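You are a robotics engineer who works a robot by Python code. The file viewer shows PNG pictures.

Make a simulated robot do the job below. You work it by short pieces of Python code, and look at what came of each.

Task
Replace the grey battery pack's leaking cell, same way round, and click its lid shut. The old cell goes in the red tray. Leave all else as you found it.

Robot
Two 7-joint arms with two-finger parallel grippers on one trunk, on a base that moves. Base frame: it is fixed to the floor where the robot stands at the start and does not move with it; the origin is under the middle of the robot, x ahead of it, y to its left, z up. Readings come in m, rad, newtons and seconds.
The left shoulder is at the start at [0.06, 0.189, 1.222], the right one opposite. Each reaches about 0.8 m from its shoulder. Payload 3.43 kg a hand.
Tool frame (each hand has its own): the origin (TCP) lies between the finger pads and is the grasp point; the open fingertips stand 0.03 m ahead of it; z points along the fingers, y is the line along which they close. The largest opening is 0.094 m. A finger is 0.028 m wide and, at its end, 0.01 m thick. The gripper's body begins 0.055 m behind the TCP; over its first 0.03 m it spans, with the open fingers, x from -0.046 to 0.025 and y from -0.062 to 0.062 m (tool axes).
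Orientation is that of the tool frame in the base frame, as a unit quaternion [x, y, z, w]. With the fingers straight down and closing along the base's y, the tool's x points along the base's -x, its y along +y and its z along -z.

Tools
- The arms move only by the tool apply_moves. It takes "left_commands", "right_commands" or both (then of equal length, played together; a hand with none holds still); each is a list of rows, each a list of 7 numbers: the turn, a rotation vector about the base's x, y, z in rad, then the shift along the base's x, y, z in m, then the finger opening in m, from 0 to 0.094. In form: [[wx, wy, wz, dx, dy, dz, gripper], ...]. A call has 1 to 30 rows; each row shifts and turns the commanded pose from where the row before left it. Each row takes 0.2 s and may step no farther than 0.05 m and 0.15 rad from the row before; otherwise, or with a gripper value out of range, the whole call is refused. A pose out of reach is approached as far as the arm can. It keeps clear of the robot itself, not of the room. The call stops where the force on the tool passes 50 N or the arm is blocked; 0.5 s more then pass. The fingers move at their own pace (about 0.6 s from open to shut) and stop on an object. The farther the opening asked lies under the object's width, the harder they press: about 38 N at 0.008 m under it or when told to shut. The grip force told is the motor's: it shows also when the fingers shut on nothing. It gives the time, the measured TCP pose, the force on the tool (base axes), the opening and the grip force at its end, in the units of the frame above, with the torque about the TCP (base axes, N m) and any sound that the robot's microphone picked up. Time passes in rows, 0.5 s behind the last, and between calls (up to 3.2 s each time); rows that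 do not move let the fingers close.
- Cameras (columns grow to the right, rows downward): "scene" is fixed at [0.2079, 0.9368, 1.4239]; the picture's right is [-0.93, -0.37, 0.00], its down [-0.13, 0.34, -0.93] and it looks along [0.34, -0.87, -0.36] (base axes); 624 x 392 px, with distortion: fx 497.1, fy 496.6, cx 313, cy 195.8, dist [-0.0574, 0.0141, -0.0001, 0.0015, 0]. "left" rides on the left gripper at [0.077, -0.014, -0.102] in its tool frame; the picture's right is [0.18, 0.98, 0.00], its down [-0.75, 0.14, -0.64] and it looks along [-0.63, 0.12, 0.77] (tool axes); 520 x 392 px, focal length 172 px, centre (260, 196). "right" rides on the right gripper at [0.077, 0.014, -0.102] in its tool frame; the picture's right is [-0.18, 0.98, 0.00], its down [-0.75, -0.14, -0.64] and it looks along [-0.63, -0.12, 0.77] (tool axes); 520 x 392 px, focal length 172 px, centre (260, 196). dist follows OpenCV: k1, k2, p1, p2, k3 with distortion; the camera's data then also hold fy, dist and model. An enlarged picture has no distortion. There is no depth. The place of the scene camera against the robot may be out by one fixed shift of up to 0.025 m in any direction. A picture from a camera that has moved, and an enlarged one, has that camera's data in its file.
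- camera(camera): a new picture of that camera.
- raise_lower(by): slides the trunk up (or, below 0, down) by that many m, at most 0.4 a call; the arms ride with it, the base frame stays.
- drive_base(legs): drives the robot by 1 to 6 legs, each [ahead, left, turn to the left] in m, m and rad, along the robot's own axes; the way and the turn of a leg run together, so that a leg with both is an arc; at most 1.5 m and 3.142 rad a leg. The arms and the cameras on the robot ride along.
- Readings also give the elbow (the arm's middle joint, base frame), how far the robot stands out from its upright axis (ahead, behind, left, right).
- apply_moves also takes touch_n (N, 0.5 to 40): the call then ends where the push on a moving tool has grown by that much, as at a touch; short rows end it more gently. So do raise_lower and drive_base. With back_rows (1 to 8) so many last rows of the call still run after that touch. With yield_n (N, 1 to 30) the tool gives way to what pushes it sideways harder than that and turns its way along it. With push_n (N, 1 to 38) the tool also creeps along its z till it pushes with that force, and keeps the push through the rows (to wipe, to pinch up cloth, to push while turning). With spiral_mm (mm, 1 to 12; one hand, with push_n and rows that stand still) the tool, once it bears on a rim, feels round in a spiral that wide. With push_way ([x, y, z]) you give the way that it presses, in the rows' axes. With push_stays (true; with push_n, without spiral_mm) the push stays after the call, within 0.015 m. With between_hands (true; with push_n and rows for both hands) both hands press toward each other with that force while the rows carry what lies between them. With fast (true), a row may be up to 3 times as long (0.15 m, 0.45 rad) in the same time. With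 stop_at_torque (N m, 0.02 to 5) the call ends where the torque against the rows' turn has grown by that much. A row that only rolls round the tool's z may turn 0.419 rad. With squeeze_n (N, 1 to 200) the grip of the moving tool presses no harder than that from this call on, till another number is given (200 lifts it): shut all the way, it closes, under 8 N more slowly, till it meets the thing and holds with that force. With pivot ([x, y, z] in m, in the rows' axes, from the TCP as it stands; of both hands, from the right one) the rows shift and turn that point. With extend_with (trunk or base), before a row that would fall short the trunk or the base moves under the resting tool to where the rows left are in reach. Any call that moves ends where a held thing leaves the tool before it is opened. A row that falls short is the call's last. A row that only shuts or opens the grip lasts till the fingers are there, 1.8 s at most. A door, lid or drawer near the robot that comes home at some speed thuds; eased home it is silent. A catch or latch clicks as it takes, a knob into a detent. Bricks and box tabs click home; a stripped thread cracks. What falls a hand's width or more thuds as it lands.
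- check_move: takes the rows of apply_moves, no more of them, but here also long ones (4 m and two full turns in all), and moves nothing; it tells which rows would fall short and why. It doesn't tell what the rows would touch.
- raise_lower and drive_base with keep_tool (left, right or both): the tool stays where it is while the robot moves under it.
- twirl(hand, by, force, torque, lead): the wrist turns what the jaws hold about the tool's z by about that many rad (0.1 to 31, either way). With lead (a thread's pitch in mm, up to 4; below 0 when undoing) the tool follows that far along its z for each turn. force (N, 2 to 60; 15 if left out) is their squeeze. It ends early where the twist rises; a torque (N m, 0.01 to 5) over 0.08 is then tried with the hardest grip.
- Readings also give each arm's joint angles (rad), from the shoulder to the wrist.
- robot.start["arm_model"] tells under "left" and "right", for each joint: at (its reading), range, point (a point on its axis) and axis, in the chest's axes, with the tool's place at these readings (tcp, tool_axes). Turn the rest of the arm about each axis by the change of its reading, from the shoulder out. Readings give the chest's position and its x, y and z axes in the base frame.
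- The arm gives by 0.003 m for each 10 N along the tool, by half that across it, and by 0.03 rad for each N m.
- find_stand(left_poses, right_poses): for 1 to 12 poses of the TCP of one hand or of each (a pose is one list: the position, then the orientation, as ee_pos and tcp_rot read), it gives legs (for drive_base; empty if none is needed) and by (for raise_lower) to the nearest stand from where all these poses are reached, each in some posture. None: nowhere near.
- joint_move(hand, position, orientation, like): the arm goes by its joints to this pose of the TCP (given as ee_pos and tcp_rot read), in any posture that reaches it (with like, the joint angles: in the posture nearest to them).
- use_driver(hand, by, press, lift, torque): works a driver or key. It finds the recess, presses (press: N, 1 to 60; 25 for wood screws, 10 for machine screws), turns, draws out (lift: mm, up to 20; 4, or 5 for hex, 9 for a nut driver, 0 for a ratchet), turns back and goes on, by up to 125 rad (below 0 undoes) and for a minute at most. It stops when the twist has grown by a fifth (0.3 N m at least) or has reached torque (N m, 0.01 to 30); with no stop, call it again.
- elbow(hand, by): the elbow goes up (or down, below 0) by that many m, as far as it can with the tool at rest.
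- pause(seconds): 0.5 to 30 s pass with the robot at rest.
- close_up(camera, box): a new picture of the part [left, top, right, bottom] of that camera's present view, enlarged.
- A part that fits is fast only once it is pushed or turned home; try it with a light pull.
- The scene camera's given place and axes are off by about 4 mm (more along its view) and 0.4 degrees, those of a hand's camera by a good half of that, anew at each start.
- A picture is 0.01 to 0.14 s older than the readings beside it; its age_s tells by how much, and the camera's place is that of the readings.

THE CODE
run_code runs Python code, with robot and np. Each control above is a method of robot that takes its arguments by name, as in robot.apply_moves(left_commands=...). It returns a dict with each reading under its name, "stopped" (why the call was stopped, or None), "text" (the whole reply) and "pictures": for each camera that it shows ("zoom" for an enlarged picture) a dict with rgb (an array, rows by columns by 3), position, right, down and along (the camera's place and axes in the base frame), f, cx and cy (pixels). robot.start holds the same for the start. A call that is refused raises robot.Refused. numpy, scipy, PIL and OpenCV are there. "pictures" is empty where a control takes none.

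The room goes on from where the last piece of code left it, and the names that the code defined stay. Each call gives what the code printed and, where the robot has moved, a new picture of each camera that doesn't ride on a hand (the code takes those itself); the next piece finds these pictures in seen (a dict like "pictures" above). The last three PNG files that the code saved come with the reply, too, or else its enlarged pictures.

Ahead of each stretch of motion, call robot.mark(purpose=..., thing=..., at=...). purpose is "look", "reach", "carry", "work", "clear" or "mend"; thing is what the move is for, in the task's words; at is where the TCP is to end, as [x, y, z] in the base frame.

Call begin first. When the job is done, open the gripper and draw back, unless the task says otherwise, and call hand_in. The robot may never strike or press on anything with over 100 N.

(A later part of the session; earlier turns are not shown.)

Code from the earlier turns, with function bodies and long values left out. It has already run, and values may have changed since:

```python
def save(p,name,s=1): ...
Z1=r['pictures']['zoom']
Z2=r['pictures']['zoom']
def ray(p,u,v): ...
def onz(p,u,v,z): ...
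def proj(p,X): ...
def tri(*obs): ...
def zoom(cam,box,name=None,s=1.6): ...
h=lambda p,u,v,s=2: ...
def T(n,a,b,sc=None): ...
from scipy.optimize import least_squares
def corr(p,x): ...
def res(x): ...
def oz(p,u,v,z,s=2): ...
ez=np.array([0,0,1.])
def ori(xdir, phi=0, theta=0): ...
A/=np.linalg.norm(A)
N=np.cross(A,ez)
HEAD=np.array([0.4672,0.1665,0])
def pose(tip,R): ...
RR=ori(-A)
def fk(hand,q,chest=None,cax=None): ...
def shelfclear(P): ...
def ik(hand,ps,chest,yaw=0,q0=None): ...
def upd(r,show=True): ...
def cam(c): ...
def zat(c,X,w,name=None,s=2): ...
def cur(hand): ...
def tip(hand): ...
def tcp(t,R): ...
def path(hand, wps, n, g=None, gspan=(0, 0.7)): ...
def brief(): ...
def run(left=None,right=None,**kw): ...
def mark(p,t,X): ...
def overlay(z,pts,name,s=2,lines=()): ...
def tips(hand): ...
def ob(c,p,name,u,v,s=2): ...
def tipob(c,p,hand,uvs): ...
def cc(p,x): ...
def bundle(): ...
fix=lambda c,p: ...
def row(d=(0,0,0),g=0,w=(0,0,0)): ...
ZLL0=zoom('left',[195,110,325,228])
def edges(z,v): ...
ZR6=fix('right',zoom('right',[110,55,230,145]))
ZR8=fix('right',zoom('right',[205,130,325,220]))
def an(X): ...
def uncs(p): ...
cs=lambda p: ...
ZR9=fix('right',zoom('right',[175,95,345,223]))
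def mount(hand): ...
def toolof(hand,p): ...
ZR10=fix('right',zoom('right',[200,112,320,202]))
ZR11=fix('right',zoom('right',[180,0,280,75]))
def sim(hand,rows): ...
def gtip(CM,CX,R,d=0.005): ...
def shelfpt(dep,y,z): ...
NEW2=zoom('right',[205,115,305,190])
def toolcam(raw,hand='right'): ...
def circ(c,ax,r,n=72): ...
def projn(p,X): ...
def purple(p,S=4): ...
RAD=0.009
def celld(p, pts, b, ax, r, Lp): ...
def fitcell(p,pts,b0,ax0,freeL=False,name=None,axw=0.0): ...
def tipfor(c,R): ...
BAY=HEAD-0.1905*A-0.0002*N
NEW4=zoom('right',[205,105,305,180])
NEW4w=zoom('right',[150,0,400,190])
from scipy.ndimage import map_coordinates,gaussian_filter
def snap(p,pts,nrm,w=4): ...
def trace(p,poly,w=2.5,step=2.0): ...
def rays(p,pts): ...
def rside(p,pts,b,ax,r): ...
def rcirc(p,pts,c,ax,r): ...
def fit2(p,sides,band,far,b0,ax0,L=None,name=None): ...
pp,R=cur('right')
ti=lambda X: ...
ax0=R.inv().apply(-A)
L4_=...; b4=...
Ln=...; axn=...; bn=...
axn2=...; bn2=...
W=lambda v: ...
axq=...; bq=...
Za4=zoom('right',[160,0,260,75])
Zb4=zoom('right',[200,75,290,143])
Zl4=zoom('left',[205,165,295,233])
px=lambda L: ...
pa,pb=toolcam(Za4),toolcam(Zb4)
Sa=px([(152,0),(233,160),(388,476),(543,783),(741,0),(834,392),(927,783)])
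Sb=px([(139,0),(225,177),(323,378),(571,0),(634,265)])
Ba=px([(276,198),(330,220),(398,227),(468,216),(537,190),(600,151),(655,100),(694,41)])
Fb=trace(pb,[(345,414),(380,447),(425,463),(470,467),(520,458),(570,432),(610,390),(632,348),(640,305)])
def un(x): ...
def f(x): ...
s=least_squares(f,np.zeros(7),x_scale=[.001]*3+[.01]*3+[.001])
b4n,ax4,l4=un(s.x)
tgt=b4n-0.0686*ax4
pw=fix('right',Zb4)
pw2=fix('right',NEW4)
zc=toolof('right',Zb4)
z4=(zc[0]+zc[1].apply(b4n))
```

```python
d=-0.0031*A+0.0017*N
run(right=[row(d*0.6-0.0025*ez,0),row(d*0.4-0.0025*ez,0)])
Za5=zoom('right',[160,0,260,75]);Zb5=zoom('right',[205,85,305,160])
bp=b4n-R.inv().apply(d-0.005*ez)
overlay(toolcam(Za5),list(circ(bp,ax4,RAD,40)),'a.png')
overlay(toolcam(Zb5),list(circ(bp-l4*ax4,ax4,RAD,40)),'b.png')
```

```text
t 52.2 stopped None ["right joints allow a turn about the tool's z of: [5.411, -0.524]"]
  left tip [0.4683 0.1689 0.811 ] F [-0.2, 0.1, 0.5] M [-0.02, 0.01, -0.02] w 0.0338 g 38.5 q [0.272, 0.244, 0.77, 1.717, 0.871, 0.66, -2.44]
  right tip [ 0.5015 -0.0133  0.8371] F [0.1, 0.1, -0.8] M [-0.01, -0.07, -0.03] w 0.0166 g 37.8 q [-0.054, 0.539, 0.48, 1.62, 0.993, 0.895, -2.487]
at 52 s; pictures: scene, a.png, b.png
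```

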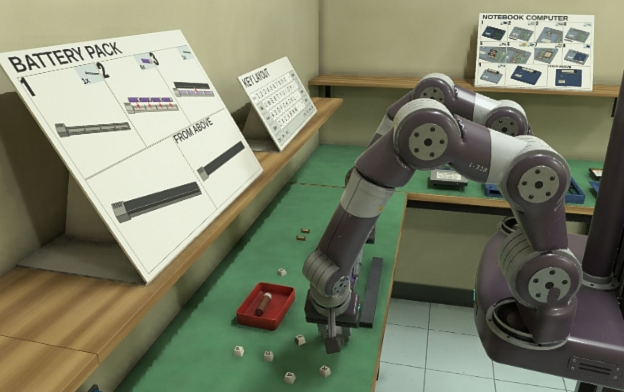

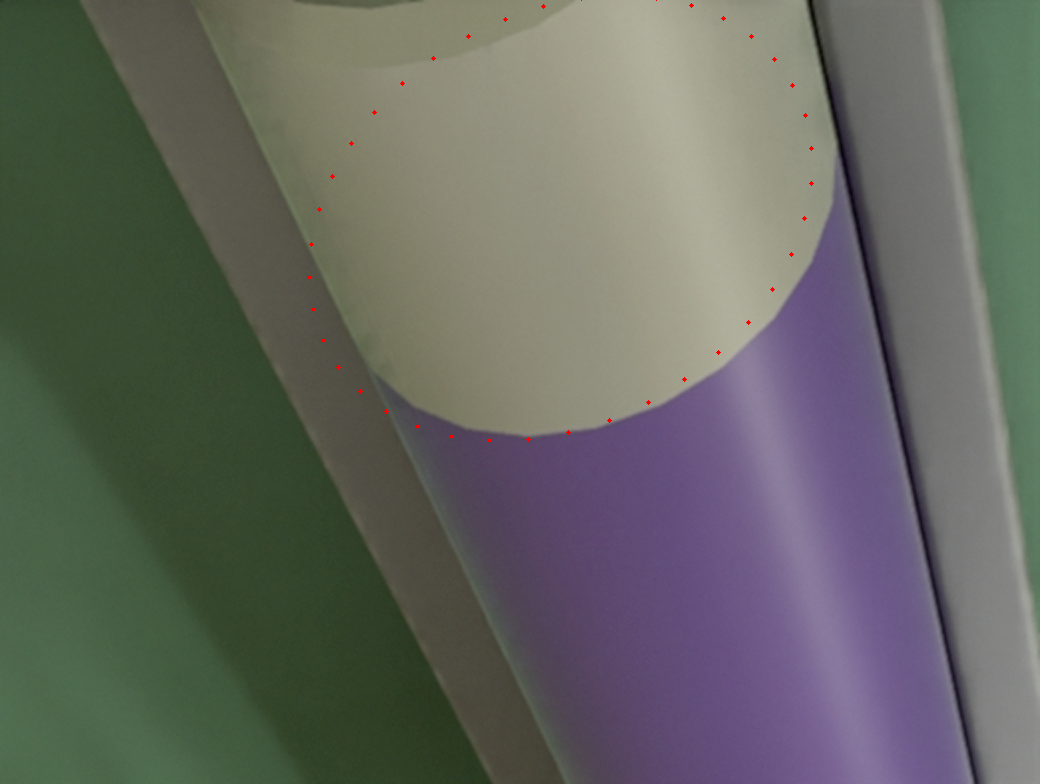

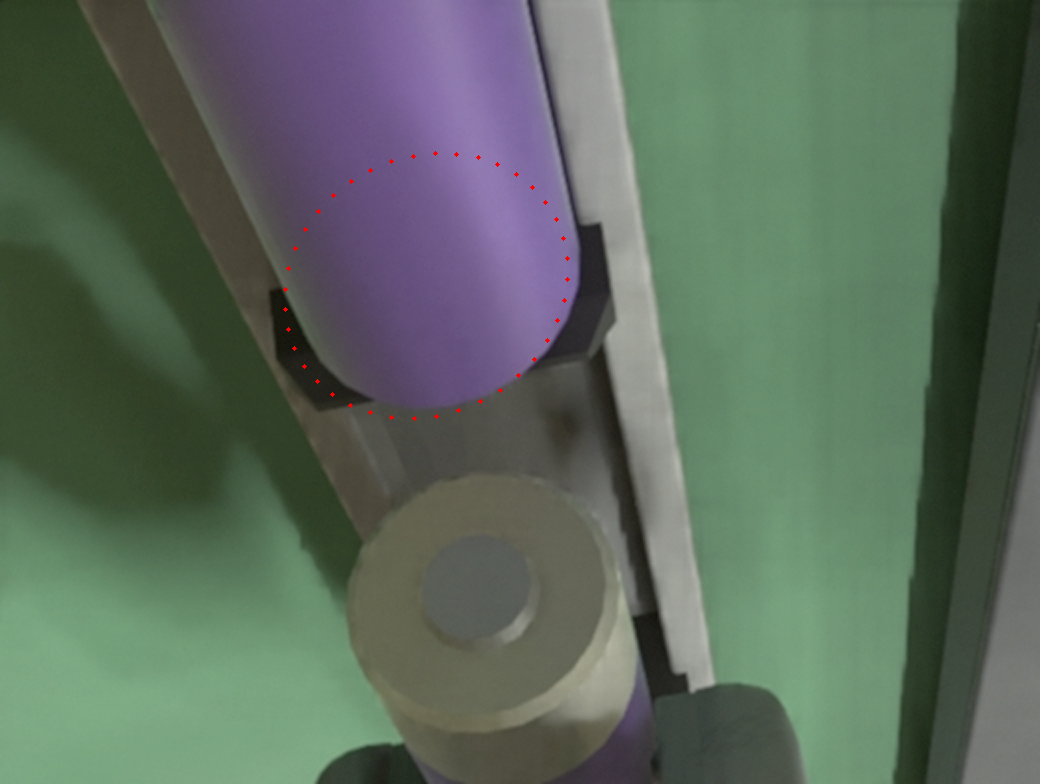

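```python
pa,pb=toolcam(Za5),toolcam(Zb5)
Sa=px([(194,0),(372,370),(568,783),(807,0),(890,392),(971,783)]);Sb=px([(147,0),(298,315),(528,0),(576,228)])
Ba=px([(412,406),(466,428),(530,436),(597,428),(663,404),(723,366),(774,318),(812,261),(833,203)])
Fb=trace(pb,[(315,352),(345,385),(385,402),(425,407),(470,400),(515,380),(550,347),(572,308),(580,265)])
def f(x):
    b=bp+x[:3];ax=ax4;l=l4;return np.r_[rside(pa,Sa,b,ax,RAD)*3,rside(pb,Sb,b,ax,RAD)*3,rcirc(pa,Ba,b,ax,RAD)*2,rcirc(pb,Fb,b-l*ax,ax,RAD)*.5]*1e4
s=least_squares(f,np.zeros(3),x_scale=.001);b5=bp+s.x;off=W(bn-(b5-0.0686*ax4));print(off,np.sqrt(np.mean(s.fun**2))/10)
d=-np.clip(off[0],-.001,.001)*A-np.clip(off[1]+0.0002,-.001,.001)*0.8*N
run(right=[row(d-0.002*ez,0)]+[row(-0.0015*ez,0)]*10,touch_n=3)
Zb6=zoom('right',[205,105,305,180]);overlay(Zb6,[],'a.png')
Za6=zoom('right',[170,20,320,133]);overlay(Za6,[],'b.png')
ZS18=zat('scene',BAY+0.82*ez,70,'c.png',1.6);print(an(tip('right')))
```

```text
[-0.0009  0.0005  0.0186] 0.04864225805181453
t 54.8 stopped None ["right joints allow a turn about the tool's z of: [5.585, -0.524]"]
  left tip [0.4682 0.1691 0.811 ] F [0.7, 1.3, 0.7] M [0.04, 0.01, 0.0] w 0.0338 g 37.9 q [0.272, 0.244, 0.77, 1.717, 0.871, 0.66, -2.438]
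  right tip [ 0.5    -0.0132  0.82  ] F [-0.1, -0.1, 0.3] M [0.01, -0.01, 0.03] w 0.0166 g 38.5 q [-0.054, 0.569, 0.503, 1.604, 1.019, 0.874, -2.525]
[-0.1826  0.0015  0.82  ]
at 55 s; pictures: scene, a.png, b.png, c.png
```

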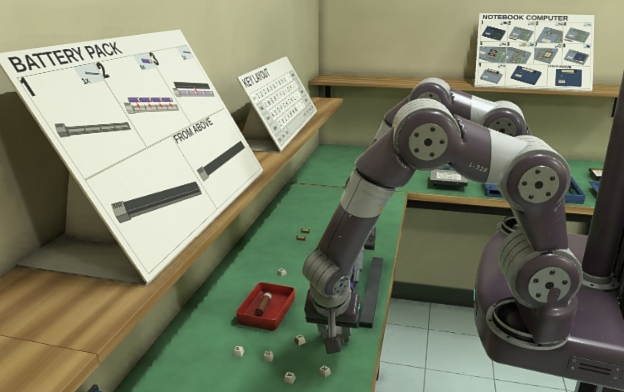

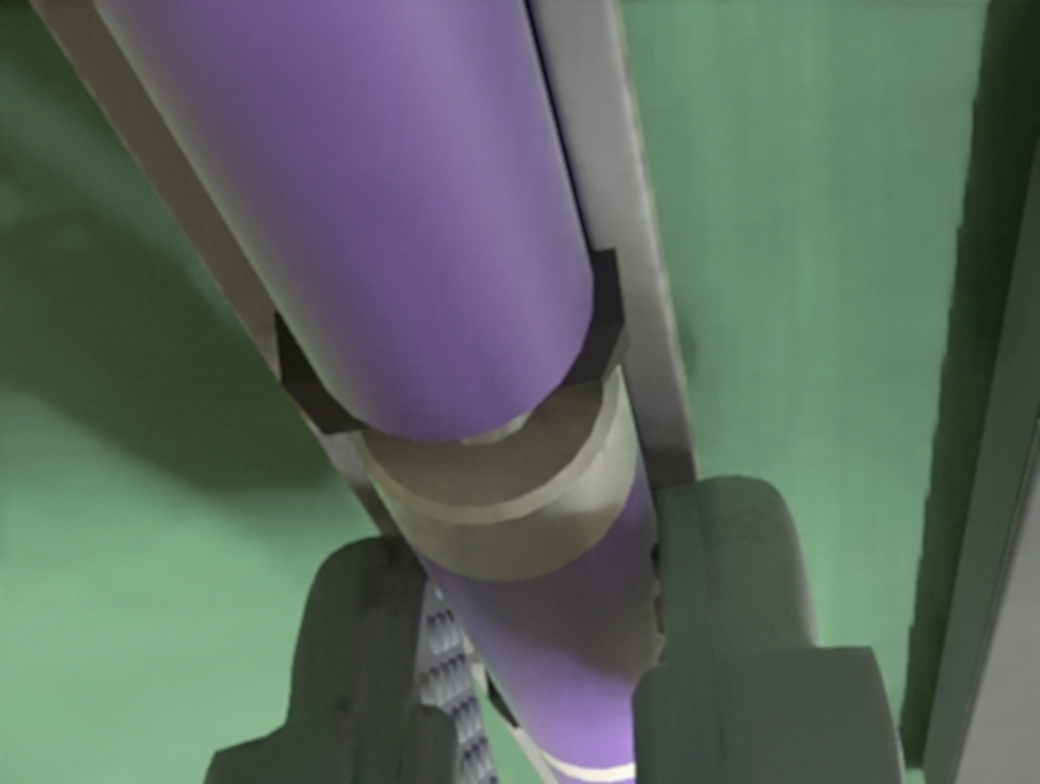

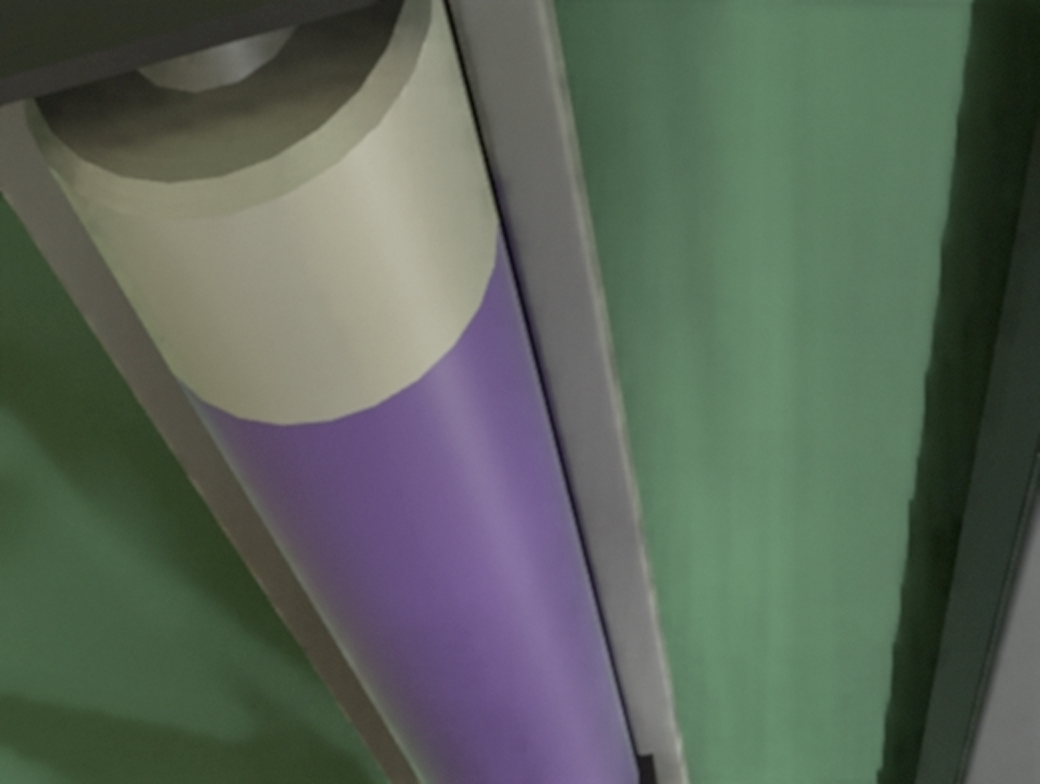

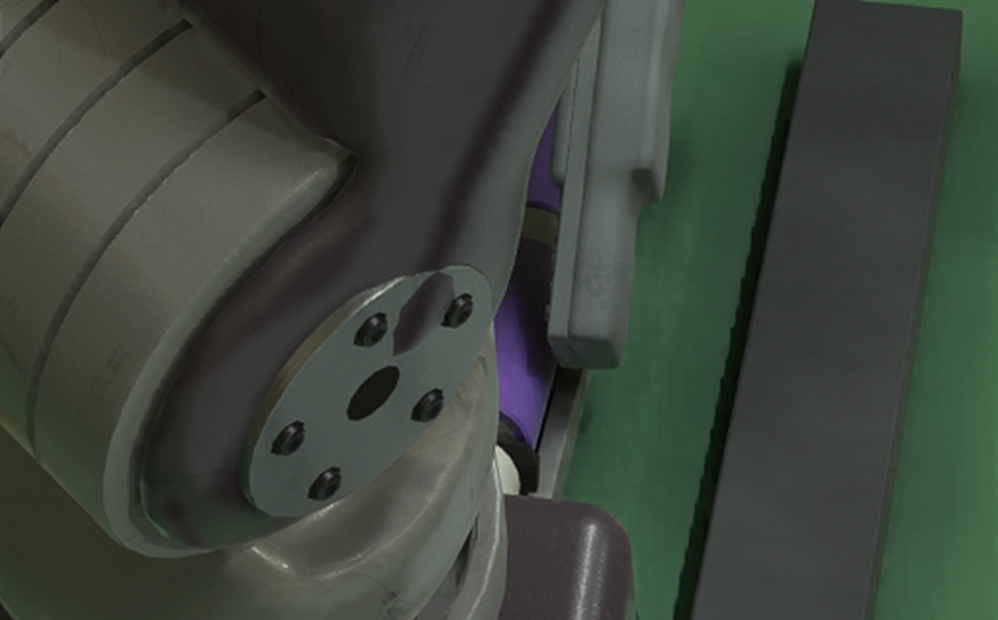

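```python
run(right=[row(-0.0008*ez,0)]*5,touch_n=3);print(an(tip('right')))
overlay(zoom('right',[205,105,305,180]),[],'a.png')
mark('clear','new cell',cur('right')[0])
run(right=[row(g=0.023)]*3)
Zb7=zoom('right',[205,105,305,180]);overlay(Zb7,[],'b.png')
```

```text
t 56.0 stopped stopped in row 3 (right hand): the force on the tool changed by as much as was asked; the commanded pose now lies on the row's line, as far along as the tool got ["right joints allow a turn about the tool's z of: [5.585, -0.524]", "stopped in row 3 (right hand): the force on the tool changed by as much as was asked; the commanded pose now lies on the row's line, as far along as the tool got"]
  left tip [0.4682 0.169  0.811 ] F [0.0, 0.2, 0.0] M [-0.04, 0.0, -0.02] w 0.0338 g 38.2 q [0.272, 0.244, 0.77, 1.717, 0.871, 0.66, -2.438]
  right tip [ 0.4999 -0.0141  0.8188] F [0.7, 0.1, -0.1] M [0.0, -0.02, -0.01] w 0.0166 g 38.6 q [-0.054, 0.571, 0.504, 1.602, 1.019, 0.874, -2.527]
[-0.1835  0.0013  0.8188]
t 56.9 stopped None ["right joints allow a turn about the tool's z of: [5.585, -0.524]"]
  left tip [0.4682 0.1689 0.811 ] F [0.1, 0.6, -0.1] M [-0.1, -0.02, -0.02] w 0.0338 g 37.8 q [0.271, 0.244, 0.77, 1.717, 0.871, 0.66, -2.438]
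  right tip [ 0.4996 -0.0128  0.8204] F [0.1, 0.3, 0.2] M [-0.01, -0.01, 0.02] w 0.0229 g 0.0 q [-0.058, 0.569, 0.504, 1.602, 1.021, 0.873, -2.525]
at 57 s; pictures: scene, a.png, b.png
```

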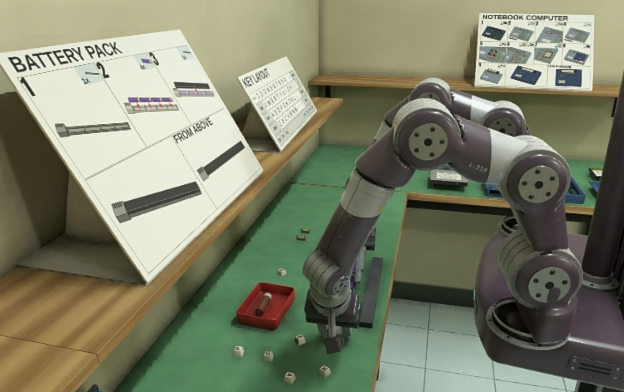

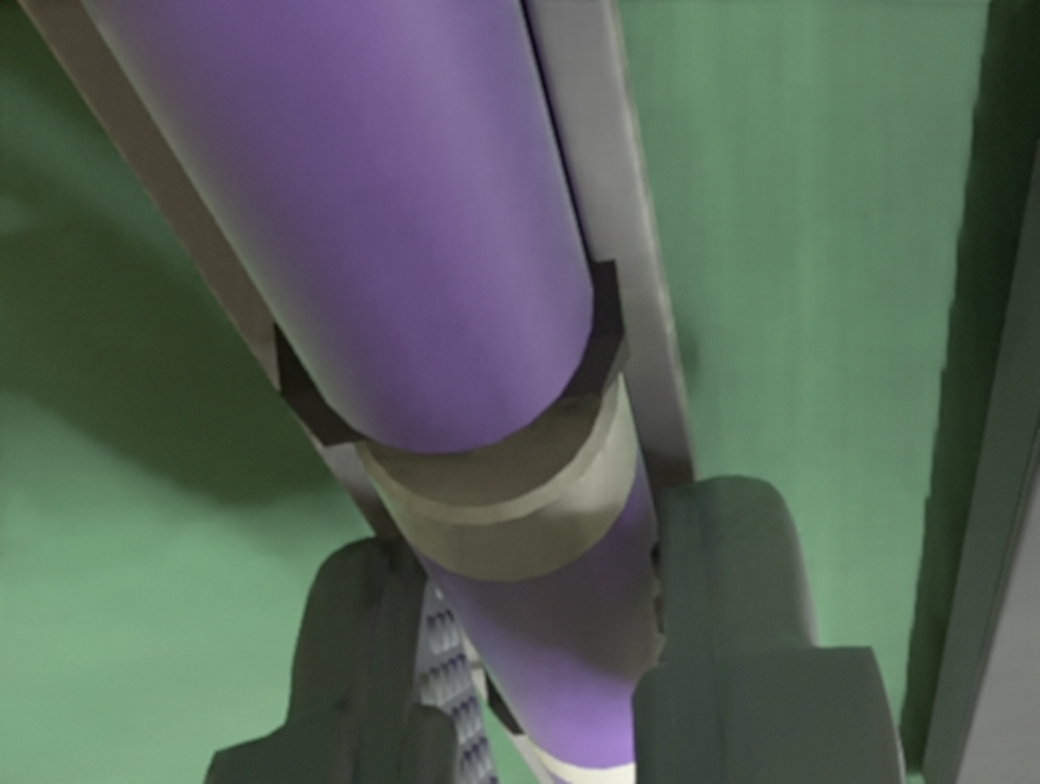

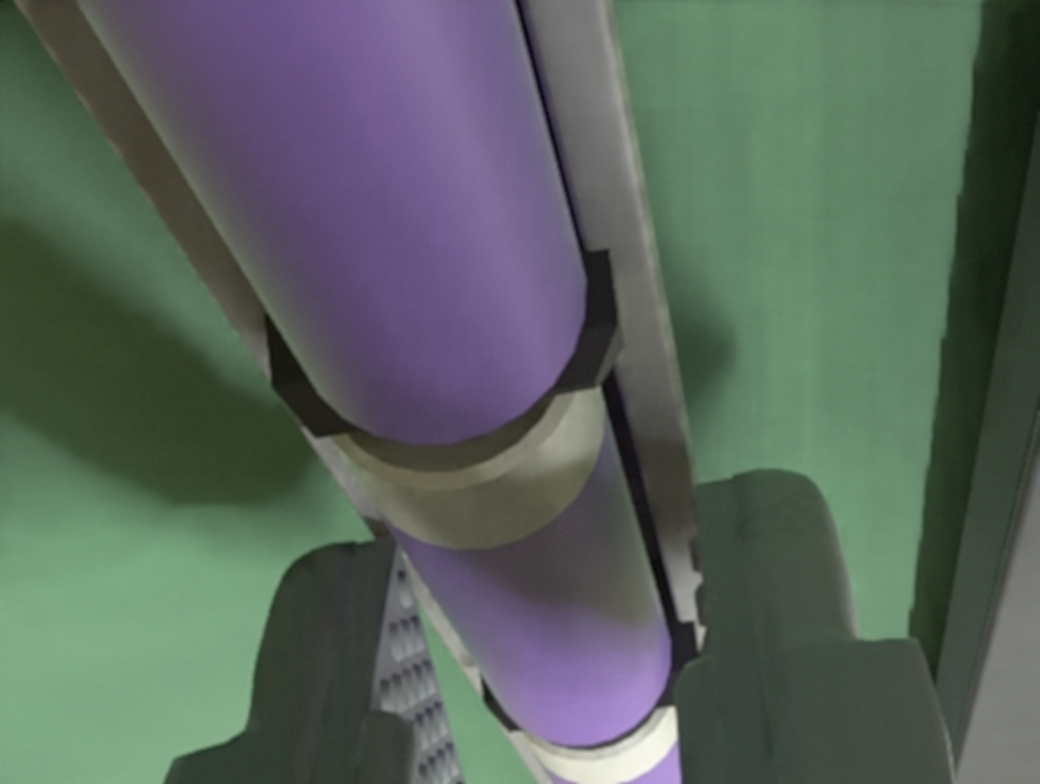

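```python
Zb8=zoom('right',[210,125,297,190]);overlay(Zb8,[],'a.png')
Za8=zoom('right',[175,45,295,135]);overlay(Za8,[],'b.png')
Zl8=zoom('left',[205,165,295,233]);overlay(Zl8,[],'c.png')
```

```text
at 57 s; pictures: a.png, b.png, c.png
```

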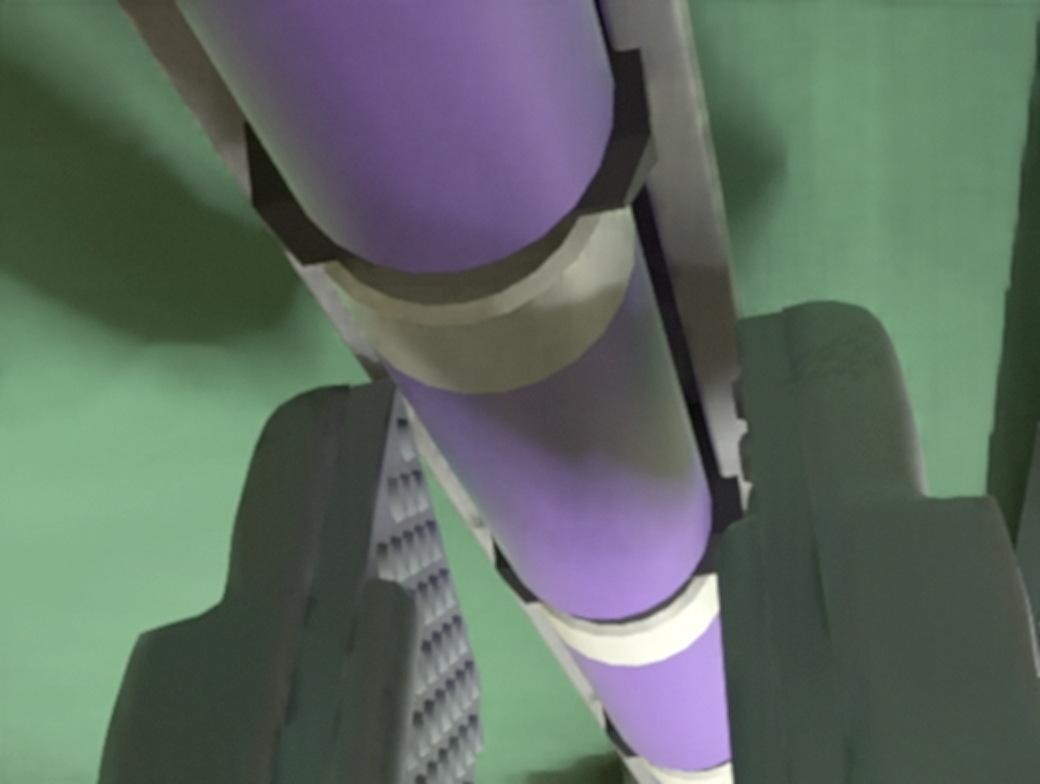

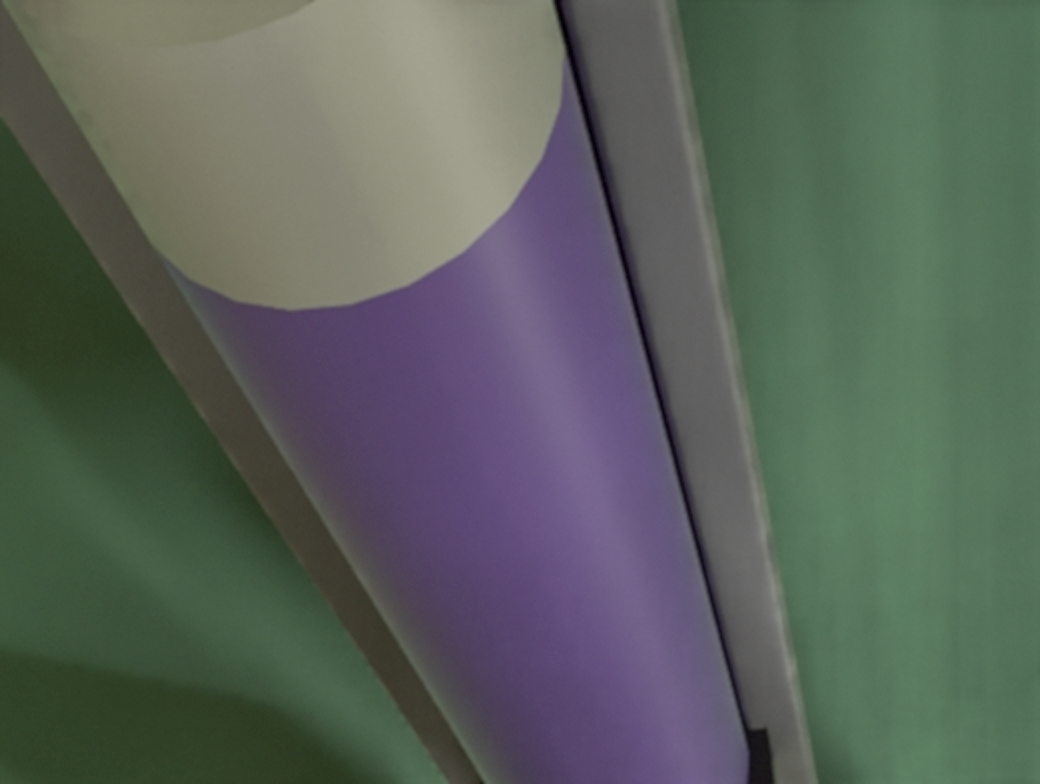

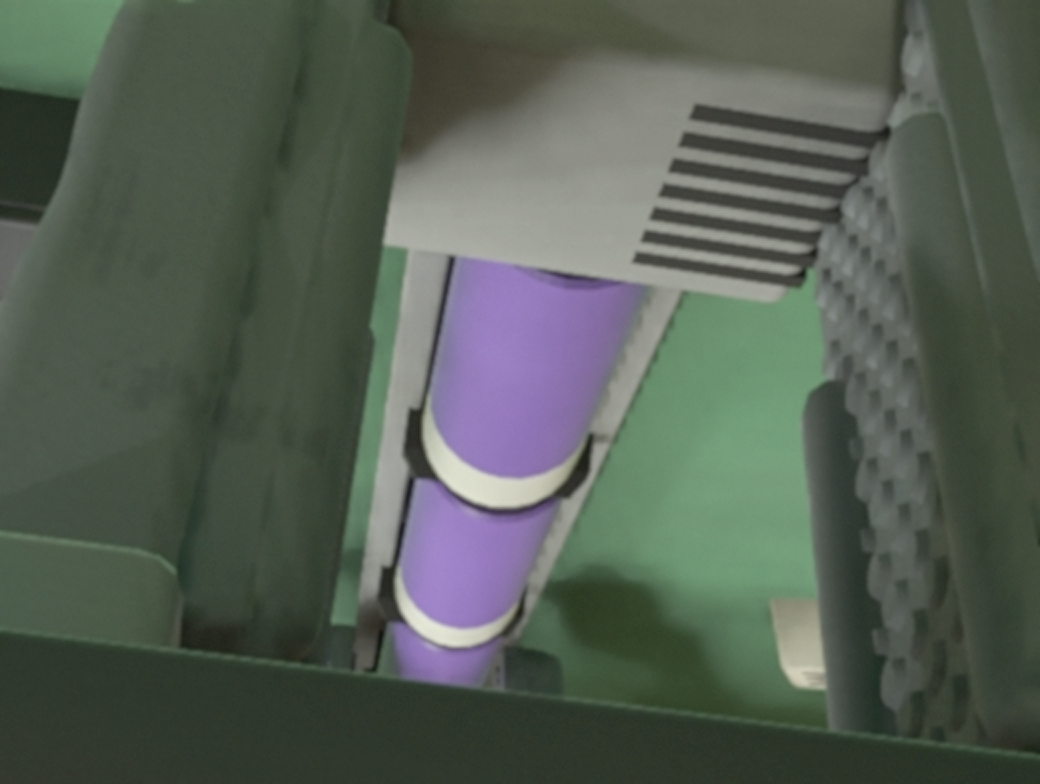

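```python
pa,pb=toolcam(Za8),toolcam(Zb8);pp,R=cur('right')
Sa=px([(8,0),(155,250),(485,783),(551,0),(645,360),(747,735)]);Sb=px([(174,0),(290,187),(591,0),(612,75)])
Ba=px([(189,278),(237,301),(292,311),(352,304),(410,285),(466,252),(511,208),(544,158),(561,104)])
Fb=trace(pb,[(310,218),(345,249),(390,268),(440,273),(490,263),(540,236),(585,192),(610,130)])
bg=b5-R.inv().apply(-0.018*ez)
def f(x):
    b=bg+x[:3];ax=ax4;l=l4;return np.r_[rside(pa,Sa,b,ax,RAD)*3,rside(pb,Sb,b,ax,RAD)*3,rcirc(pa,Ba,b,ax,RAD)*2,rcirc(pb,Fb,b-l*ax,ax,RAD)*.5]*1e4
s=least_squares(f,np.zeros(3),x_scale=.001);b8=bg+s.x
def fitt(S,B,F,b0):
    def f(x):
        b=b0+x;return np.r_[rside(pb,S,b,ax4,RAD)*3,rcirc(pb,B,b,ax4,RAD),rcirc(pb,F,b-l4*ax4,ax4,RAD),(x@ax4)*0.3]*1e4
    s=least_squares(f,np.zeros(3),x_scale=.001);return W(s.x),np.sqrt(np.mean(s.fun**2))/10
print('new',fitt(px([(385,368),(440,455),(510,565),(636,235),(672,355),(708,485)]),trace(pb,[(392,368),(440,389),(490,394),(545,378),(595,343),(622,295),(633,255)]),trace(pb,[(530,591),(565,614),(610,621),(655,607),(690,576),(709,530)]),b8-0.0686*ax4))
print('cell2',fitt(px([(572,658),(615,727)]),trace(pb,[(575,651),(600,662),(630,666),(665,658),(695,641),(715,619)]),trace(pb,[(630,749),(655,765),(685,771),(715,768),(727,764)]),b8-2*0.0686*ax4))
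overlay(pb,[X for k in(0,1,2) for o in(0,l4) for X in circ(b8-(k*0.0686+o)*ax4,ax4,RAD,40) if W(X-(b8-(k*0.0686+o)*ax4))[2]>-0.001],'a.png')
# lid on the bench
p=fix('right',zoom('right',[260,60,460,210]));overlay(p,[],'b.png');ZLid=p
ZSl=zat('scene',HEAD-0.18*A-0.053*N+0.81*ez,140,'c.png',1.6)
```

```text
new (array([-0.0016,  0.0009,  0.0003]), np.float64(0.1498238796354551))
cell2 (array([-0.0004,  0.0009, -0.0007]), np.float64(0.1180477397248807))
at 57 s; pictures: a.png, b.png, c.png
```

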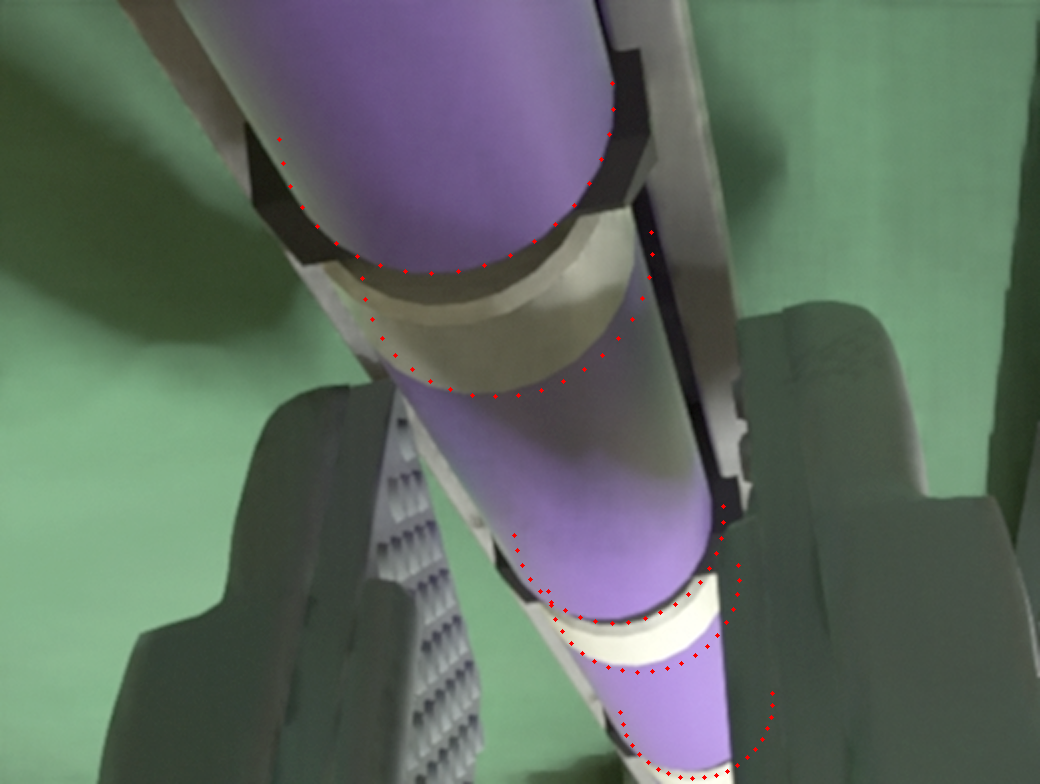

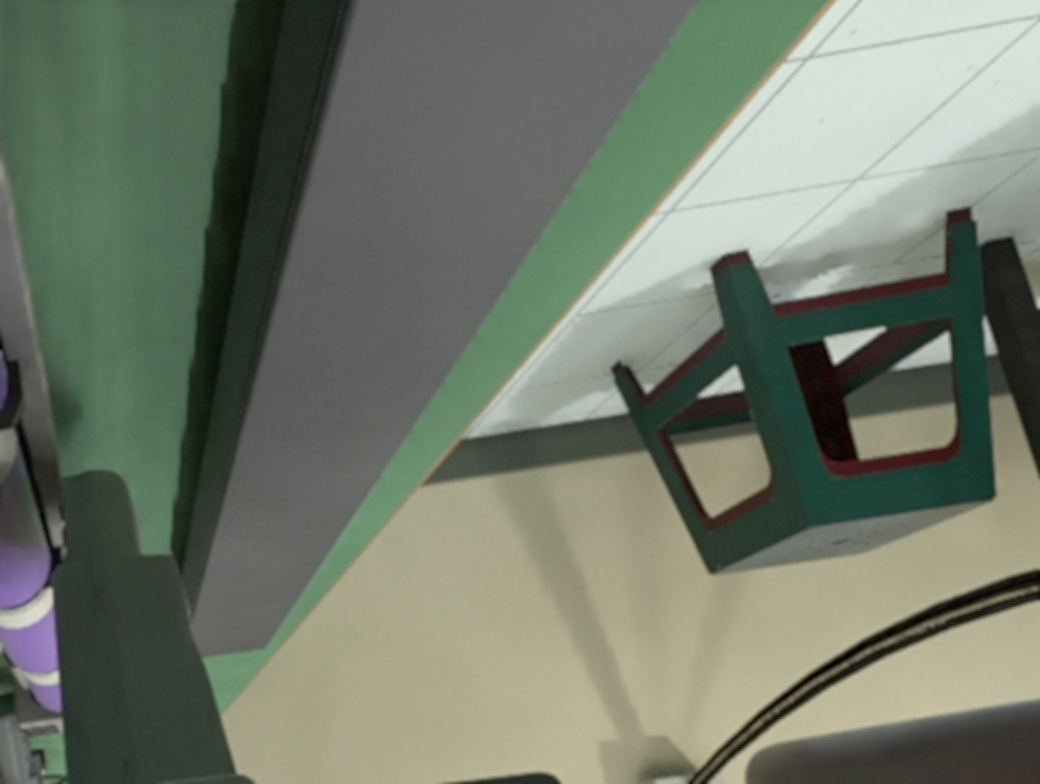

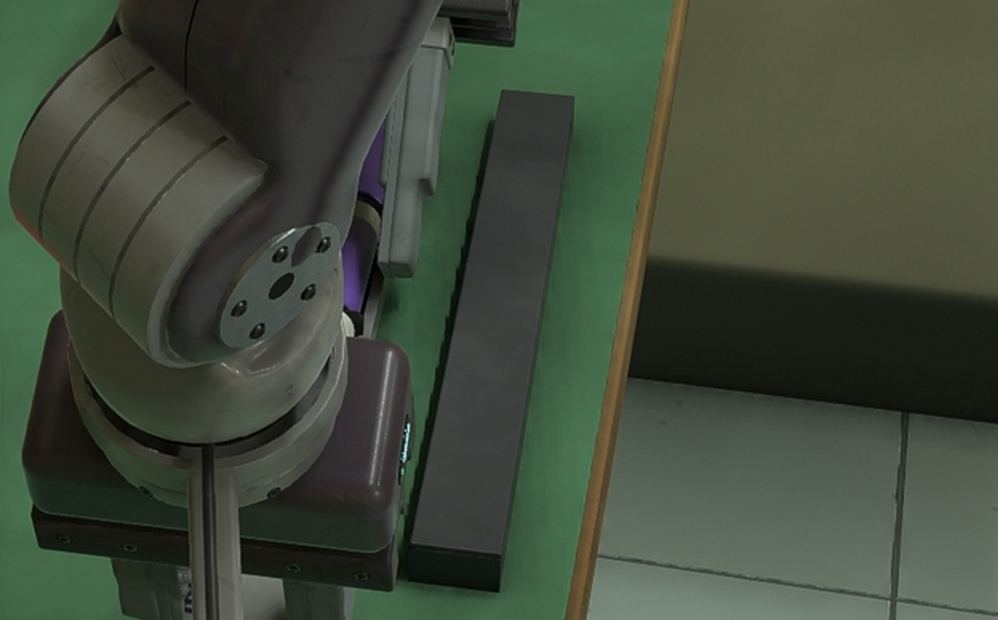

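```python
lc=[oz(ZSl,*uv,0.8137,1.6) for uv in[(501,89),(574,96),(410,545),(501,555)]];print([an(x) for x in lc])
LM=np.mean(lc,0);LM[2]=0;LA=(lc[2]+lc[3]-lc[0]-lc[1]);LA/=np.linalg.norm(LA);print(an(LM),LA,A)
RLd=ori(-LA)
mark('reach','lid',tcp(LM+0.8055*ez,RLd))
t=tip('right')
rr=path('right',[(t+0.018*ez,ori(-A,38)),(HEAD-0.183*A-0.028*N+0.85*ez,ori(-A,15)),(LM+0.836*ez,RLd)],11,0.04,(0.35,1))
print(robot.check_move(right_commands=rr)['text'])
run(right=rr)
R20=cam('right');overlay(fix('right',R20),lc,'a.png')
Z20=zoom('right',[90,0,340,190]);overlay(Z20,[],'b.png')
```

```text
[array([-0.3246, -0.038 ,  0.8137]), array([-0.3247, -0.0646,  0.8137]), array([-0.0407, -0.039 ,  0.8137]), array([-0.0412, -0.0655,  0.8137])]
[-0.1828 -0.0518  0.    ] [-0.1742  0.9847  0.    ] [-0.171   0.9853  0.    ]
every row is in reach
t 60.0 stopped None ["right joints allow a turn about the tool's z of: [4.189, -1.745]"]
  left tip [0.468  0.1696 0.8112] F [-0.1, 0.6, -0.5] M [0.1, 0.02, 0.07] w 0.0338 g 37.8 q [0.271, 0.246, 0.768, 1.717, 0.869, 0.66, -2.436]
  right tip [ 0.4491 -0.0231  0.835 ] F [0.7, 1.0, 0.6] M [0.01, 0.0, 0.03] w 0.0396 g 0.1 q [-0.48, 0.382, 0.358, 1.874, -0.002, 0.529, -1.262]
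at 60 s; pictures: scene, a.png, b.png
```

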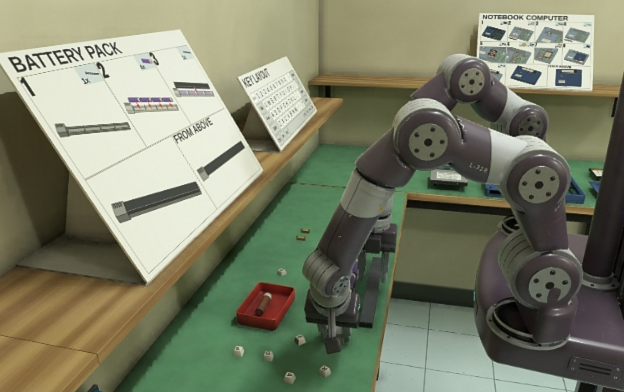

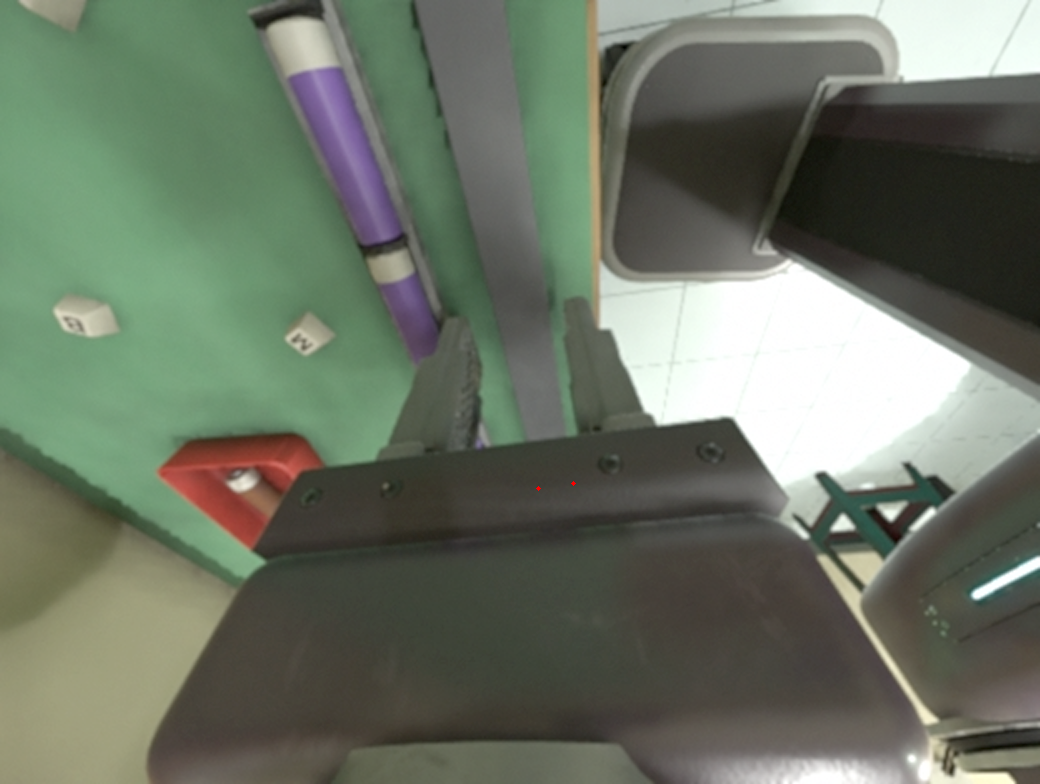

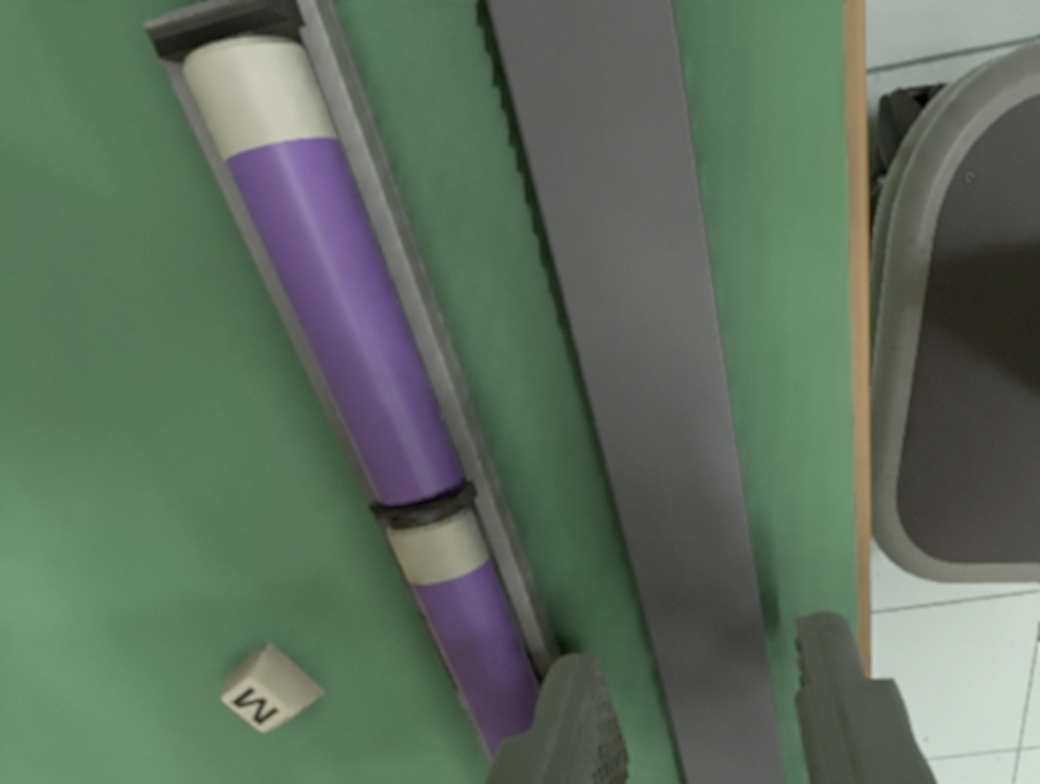

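```python
def rel(raw,uvs,z):
    p=fix('right',raw);pp,R=toolof('right',raw);t=pp+0.03*R.apply(ez)
    return [R.inv().apply(oz(p,*uv,z)-t) for uv in uvs]
print('tip',an(toolof('right',Z20)[0])-[0,0,.03],an(tip('right')),(toolof('right',Z20)[1]*RR.inv()).as_rotvec(),(cur('right')[1]*RR.inv()).as_rotvec())
print('lid',rel(Z20,[(487,0),(673,0),(679,783),(783,783)],0.8137))
print('rim',rel(Z20,[(319,0),(536,660)],0.810))
print('seated, scene',[an(oz(cs(p),*uv,0.8235,1.6)) for p,uv in[(Z1,(557,341)),(Z1,(426,322)),(Z2,(520,136))]])
print('lid end vs divider, right cam',an(oz(fix('right',NEW4),910,722,0.8137)),an(oz(ZR8,450,713,0.8137)),an(oz(ZR6,664,400,0.8135)),an(oz(ZR6,392,465,0.8135)))
print('ZR10 dividers',an(oz(ZR10,648,661,0.8135)),an(oz(ZR10,479,688,0.8135)),'end',an(oz(ZR11,235,33,0.810)))
overlay(ZLL0,[],'a.png')
```

```text
tip [-0.1819 -0.0516  0.8331] [-0.1837 -0.0502  0.835 ] [-0.0041  0.0003  0.0042] [-0.0031  0.0026  0.0038]
lid [array([ 0.1066, -0.0121,  0.0198]), array([0.1016, 0.0141, 0.0198]), array([-0.0375, -0.0145,  0.0192]), array([-0.0426,  0.0132,  0.0192])]
rim [array([ 0.1118, -0.0372,  0.0235]), array([ 0.0032, -0.0417,  0.023 ])]
seated, scene [array([-0.0163, -0.0139,  0.8235]), array([-0.0171,  0.0122,  0.8235]), array([-0.2994,  0.0126,  0.8235])]
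lid end vs divider, right cam [-0.0454 -0.0383  0.8137] [-0.0426 -0.0409  0.8137] [-0.1561 -0.0146  0.8135] [-0.1557  0.0092  0.8135]
ZR10 dividers [-0.156  -0.0109  0.8135] [-0.1557  0.0107  0.8135] end [-0.2978  0.0128  0.81  ]
at 60 s; pictures: a.png
```

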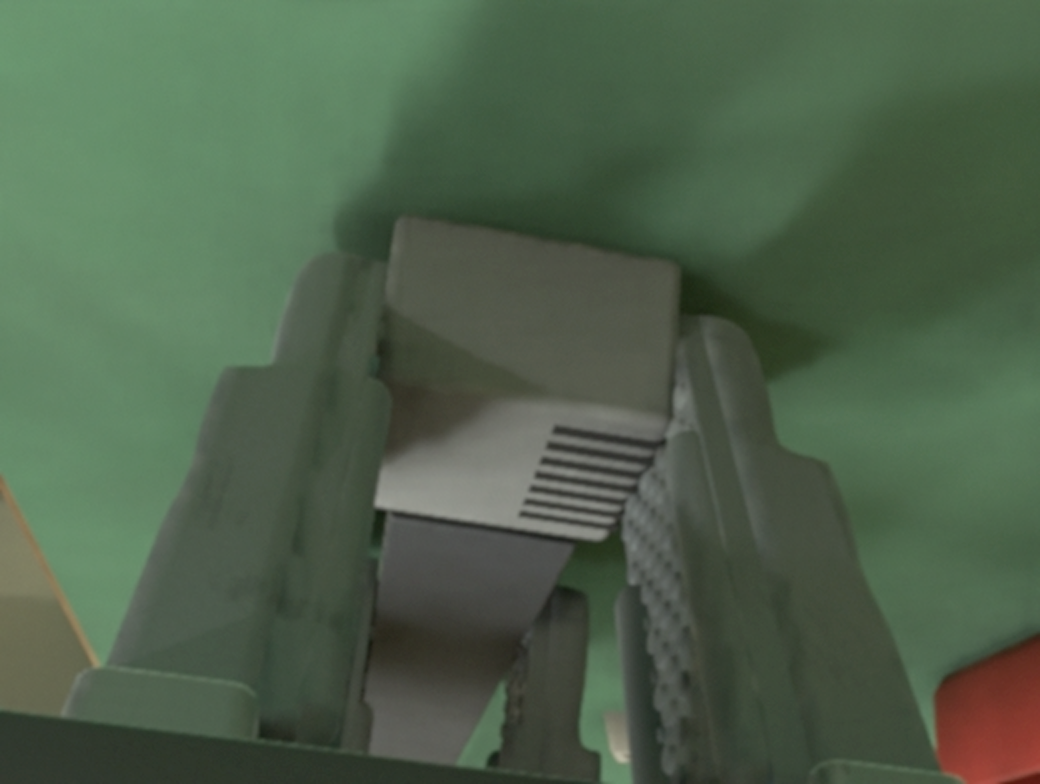

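```python
run(right=[row(-0.0285*f*ez,0.034,(0,0,-0.005*f)) for f in(0.2,0.3,0.3,0.2)]+[row(g=0.034)]+[row(g=0)]*3)
print(an(tip('right')))
Z21=zoom('right',[90,0,340,190]);overlay(Z21,[],'a.png');R21=cam('right')
Z21m=zoom('right',[90,120,210,210]);overlay(Z21m,[],'b.png')
ZSl2=zat('scene',HEAD-0.18*A-0.053*N+0.81*ez,140,'c.png',1.6)
print(an(toolof('right',Z21)[0])-[0,0,.03],(toolof('right',Z21)[1]*RR.inv()).as_rotvec(),(cur('right')[1]*RR.inv()).as_rotvec())
LG=[tip('right'),toolof('right',Z21)[0]-0.03*ez]
```

```text
t 62.0 stopped None ["right joints allow a turn about the tool's z of: [4.189, -1.745]"]
  left tip [0.468  0.1696 0.8112] F [-0.4, 0.3, -0.5] M [0.21, 0.04, 0.06] w 0.0338 g 37.8 q [0.271, 0.246, 0.768, 1.717, 0.869, 0.66, -2.438]
  right tip [ 0.4481 -0.0235  0.8057] F [-0.2, -0.7, 1.1] M [0.13, 0.05, 0.05] w 0.026 g 37.9 q [-0.48, 0.436, 0.394, 1.861, -0.005, 0.449, -1.251]
[-0.184  -0.0514  0.8057]
[-0.1832 -0.0528  0.8057] [-0.0035 -0.0025 -0.0042] [-0.0015  0.0013 -0.0049]
at 62 s; pictures: scene, a.png, b.png, c.png
```

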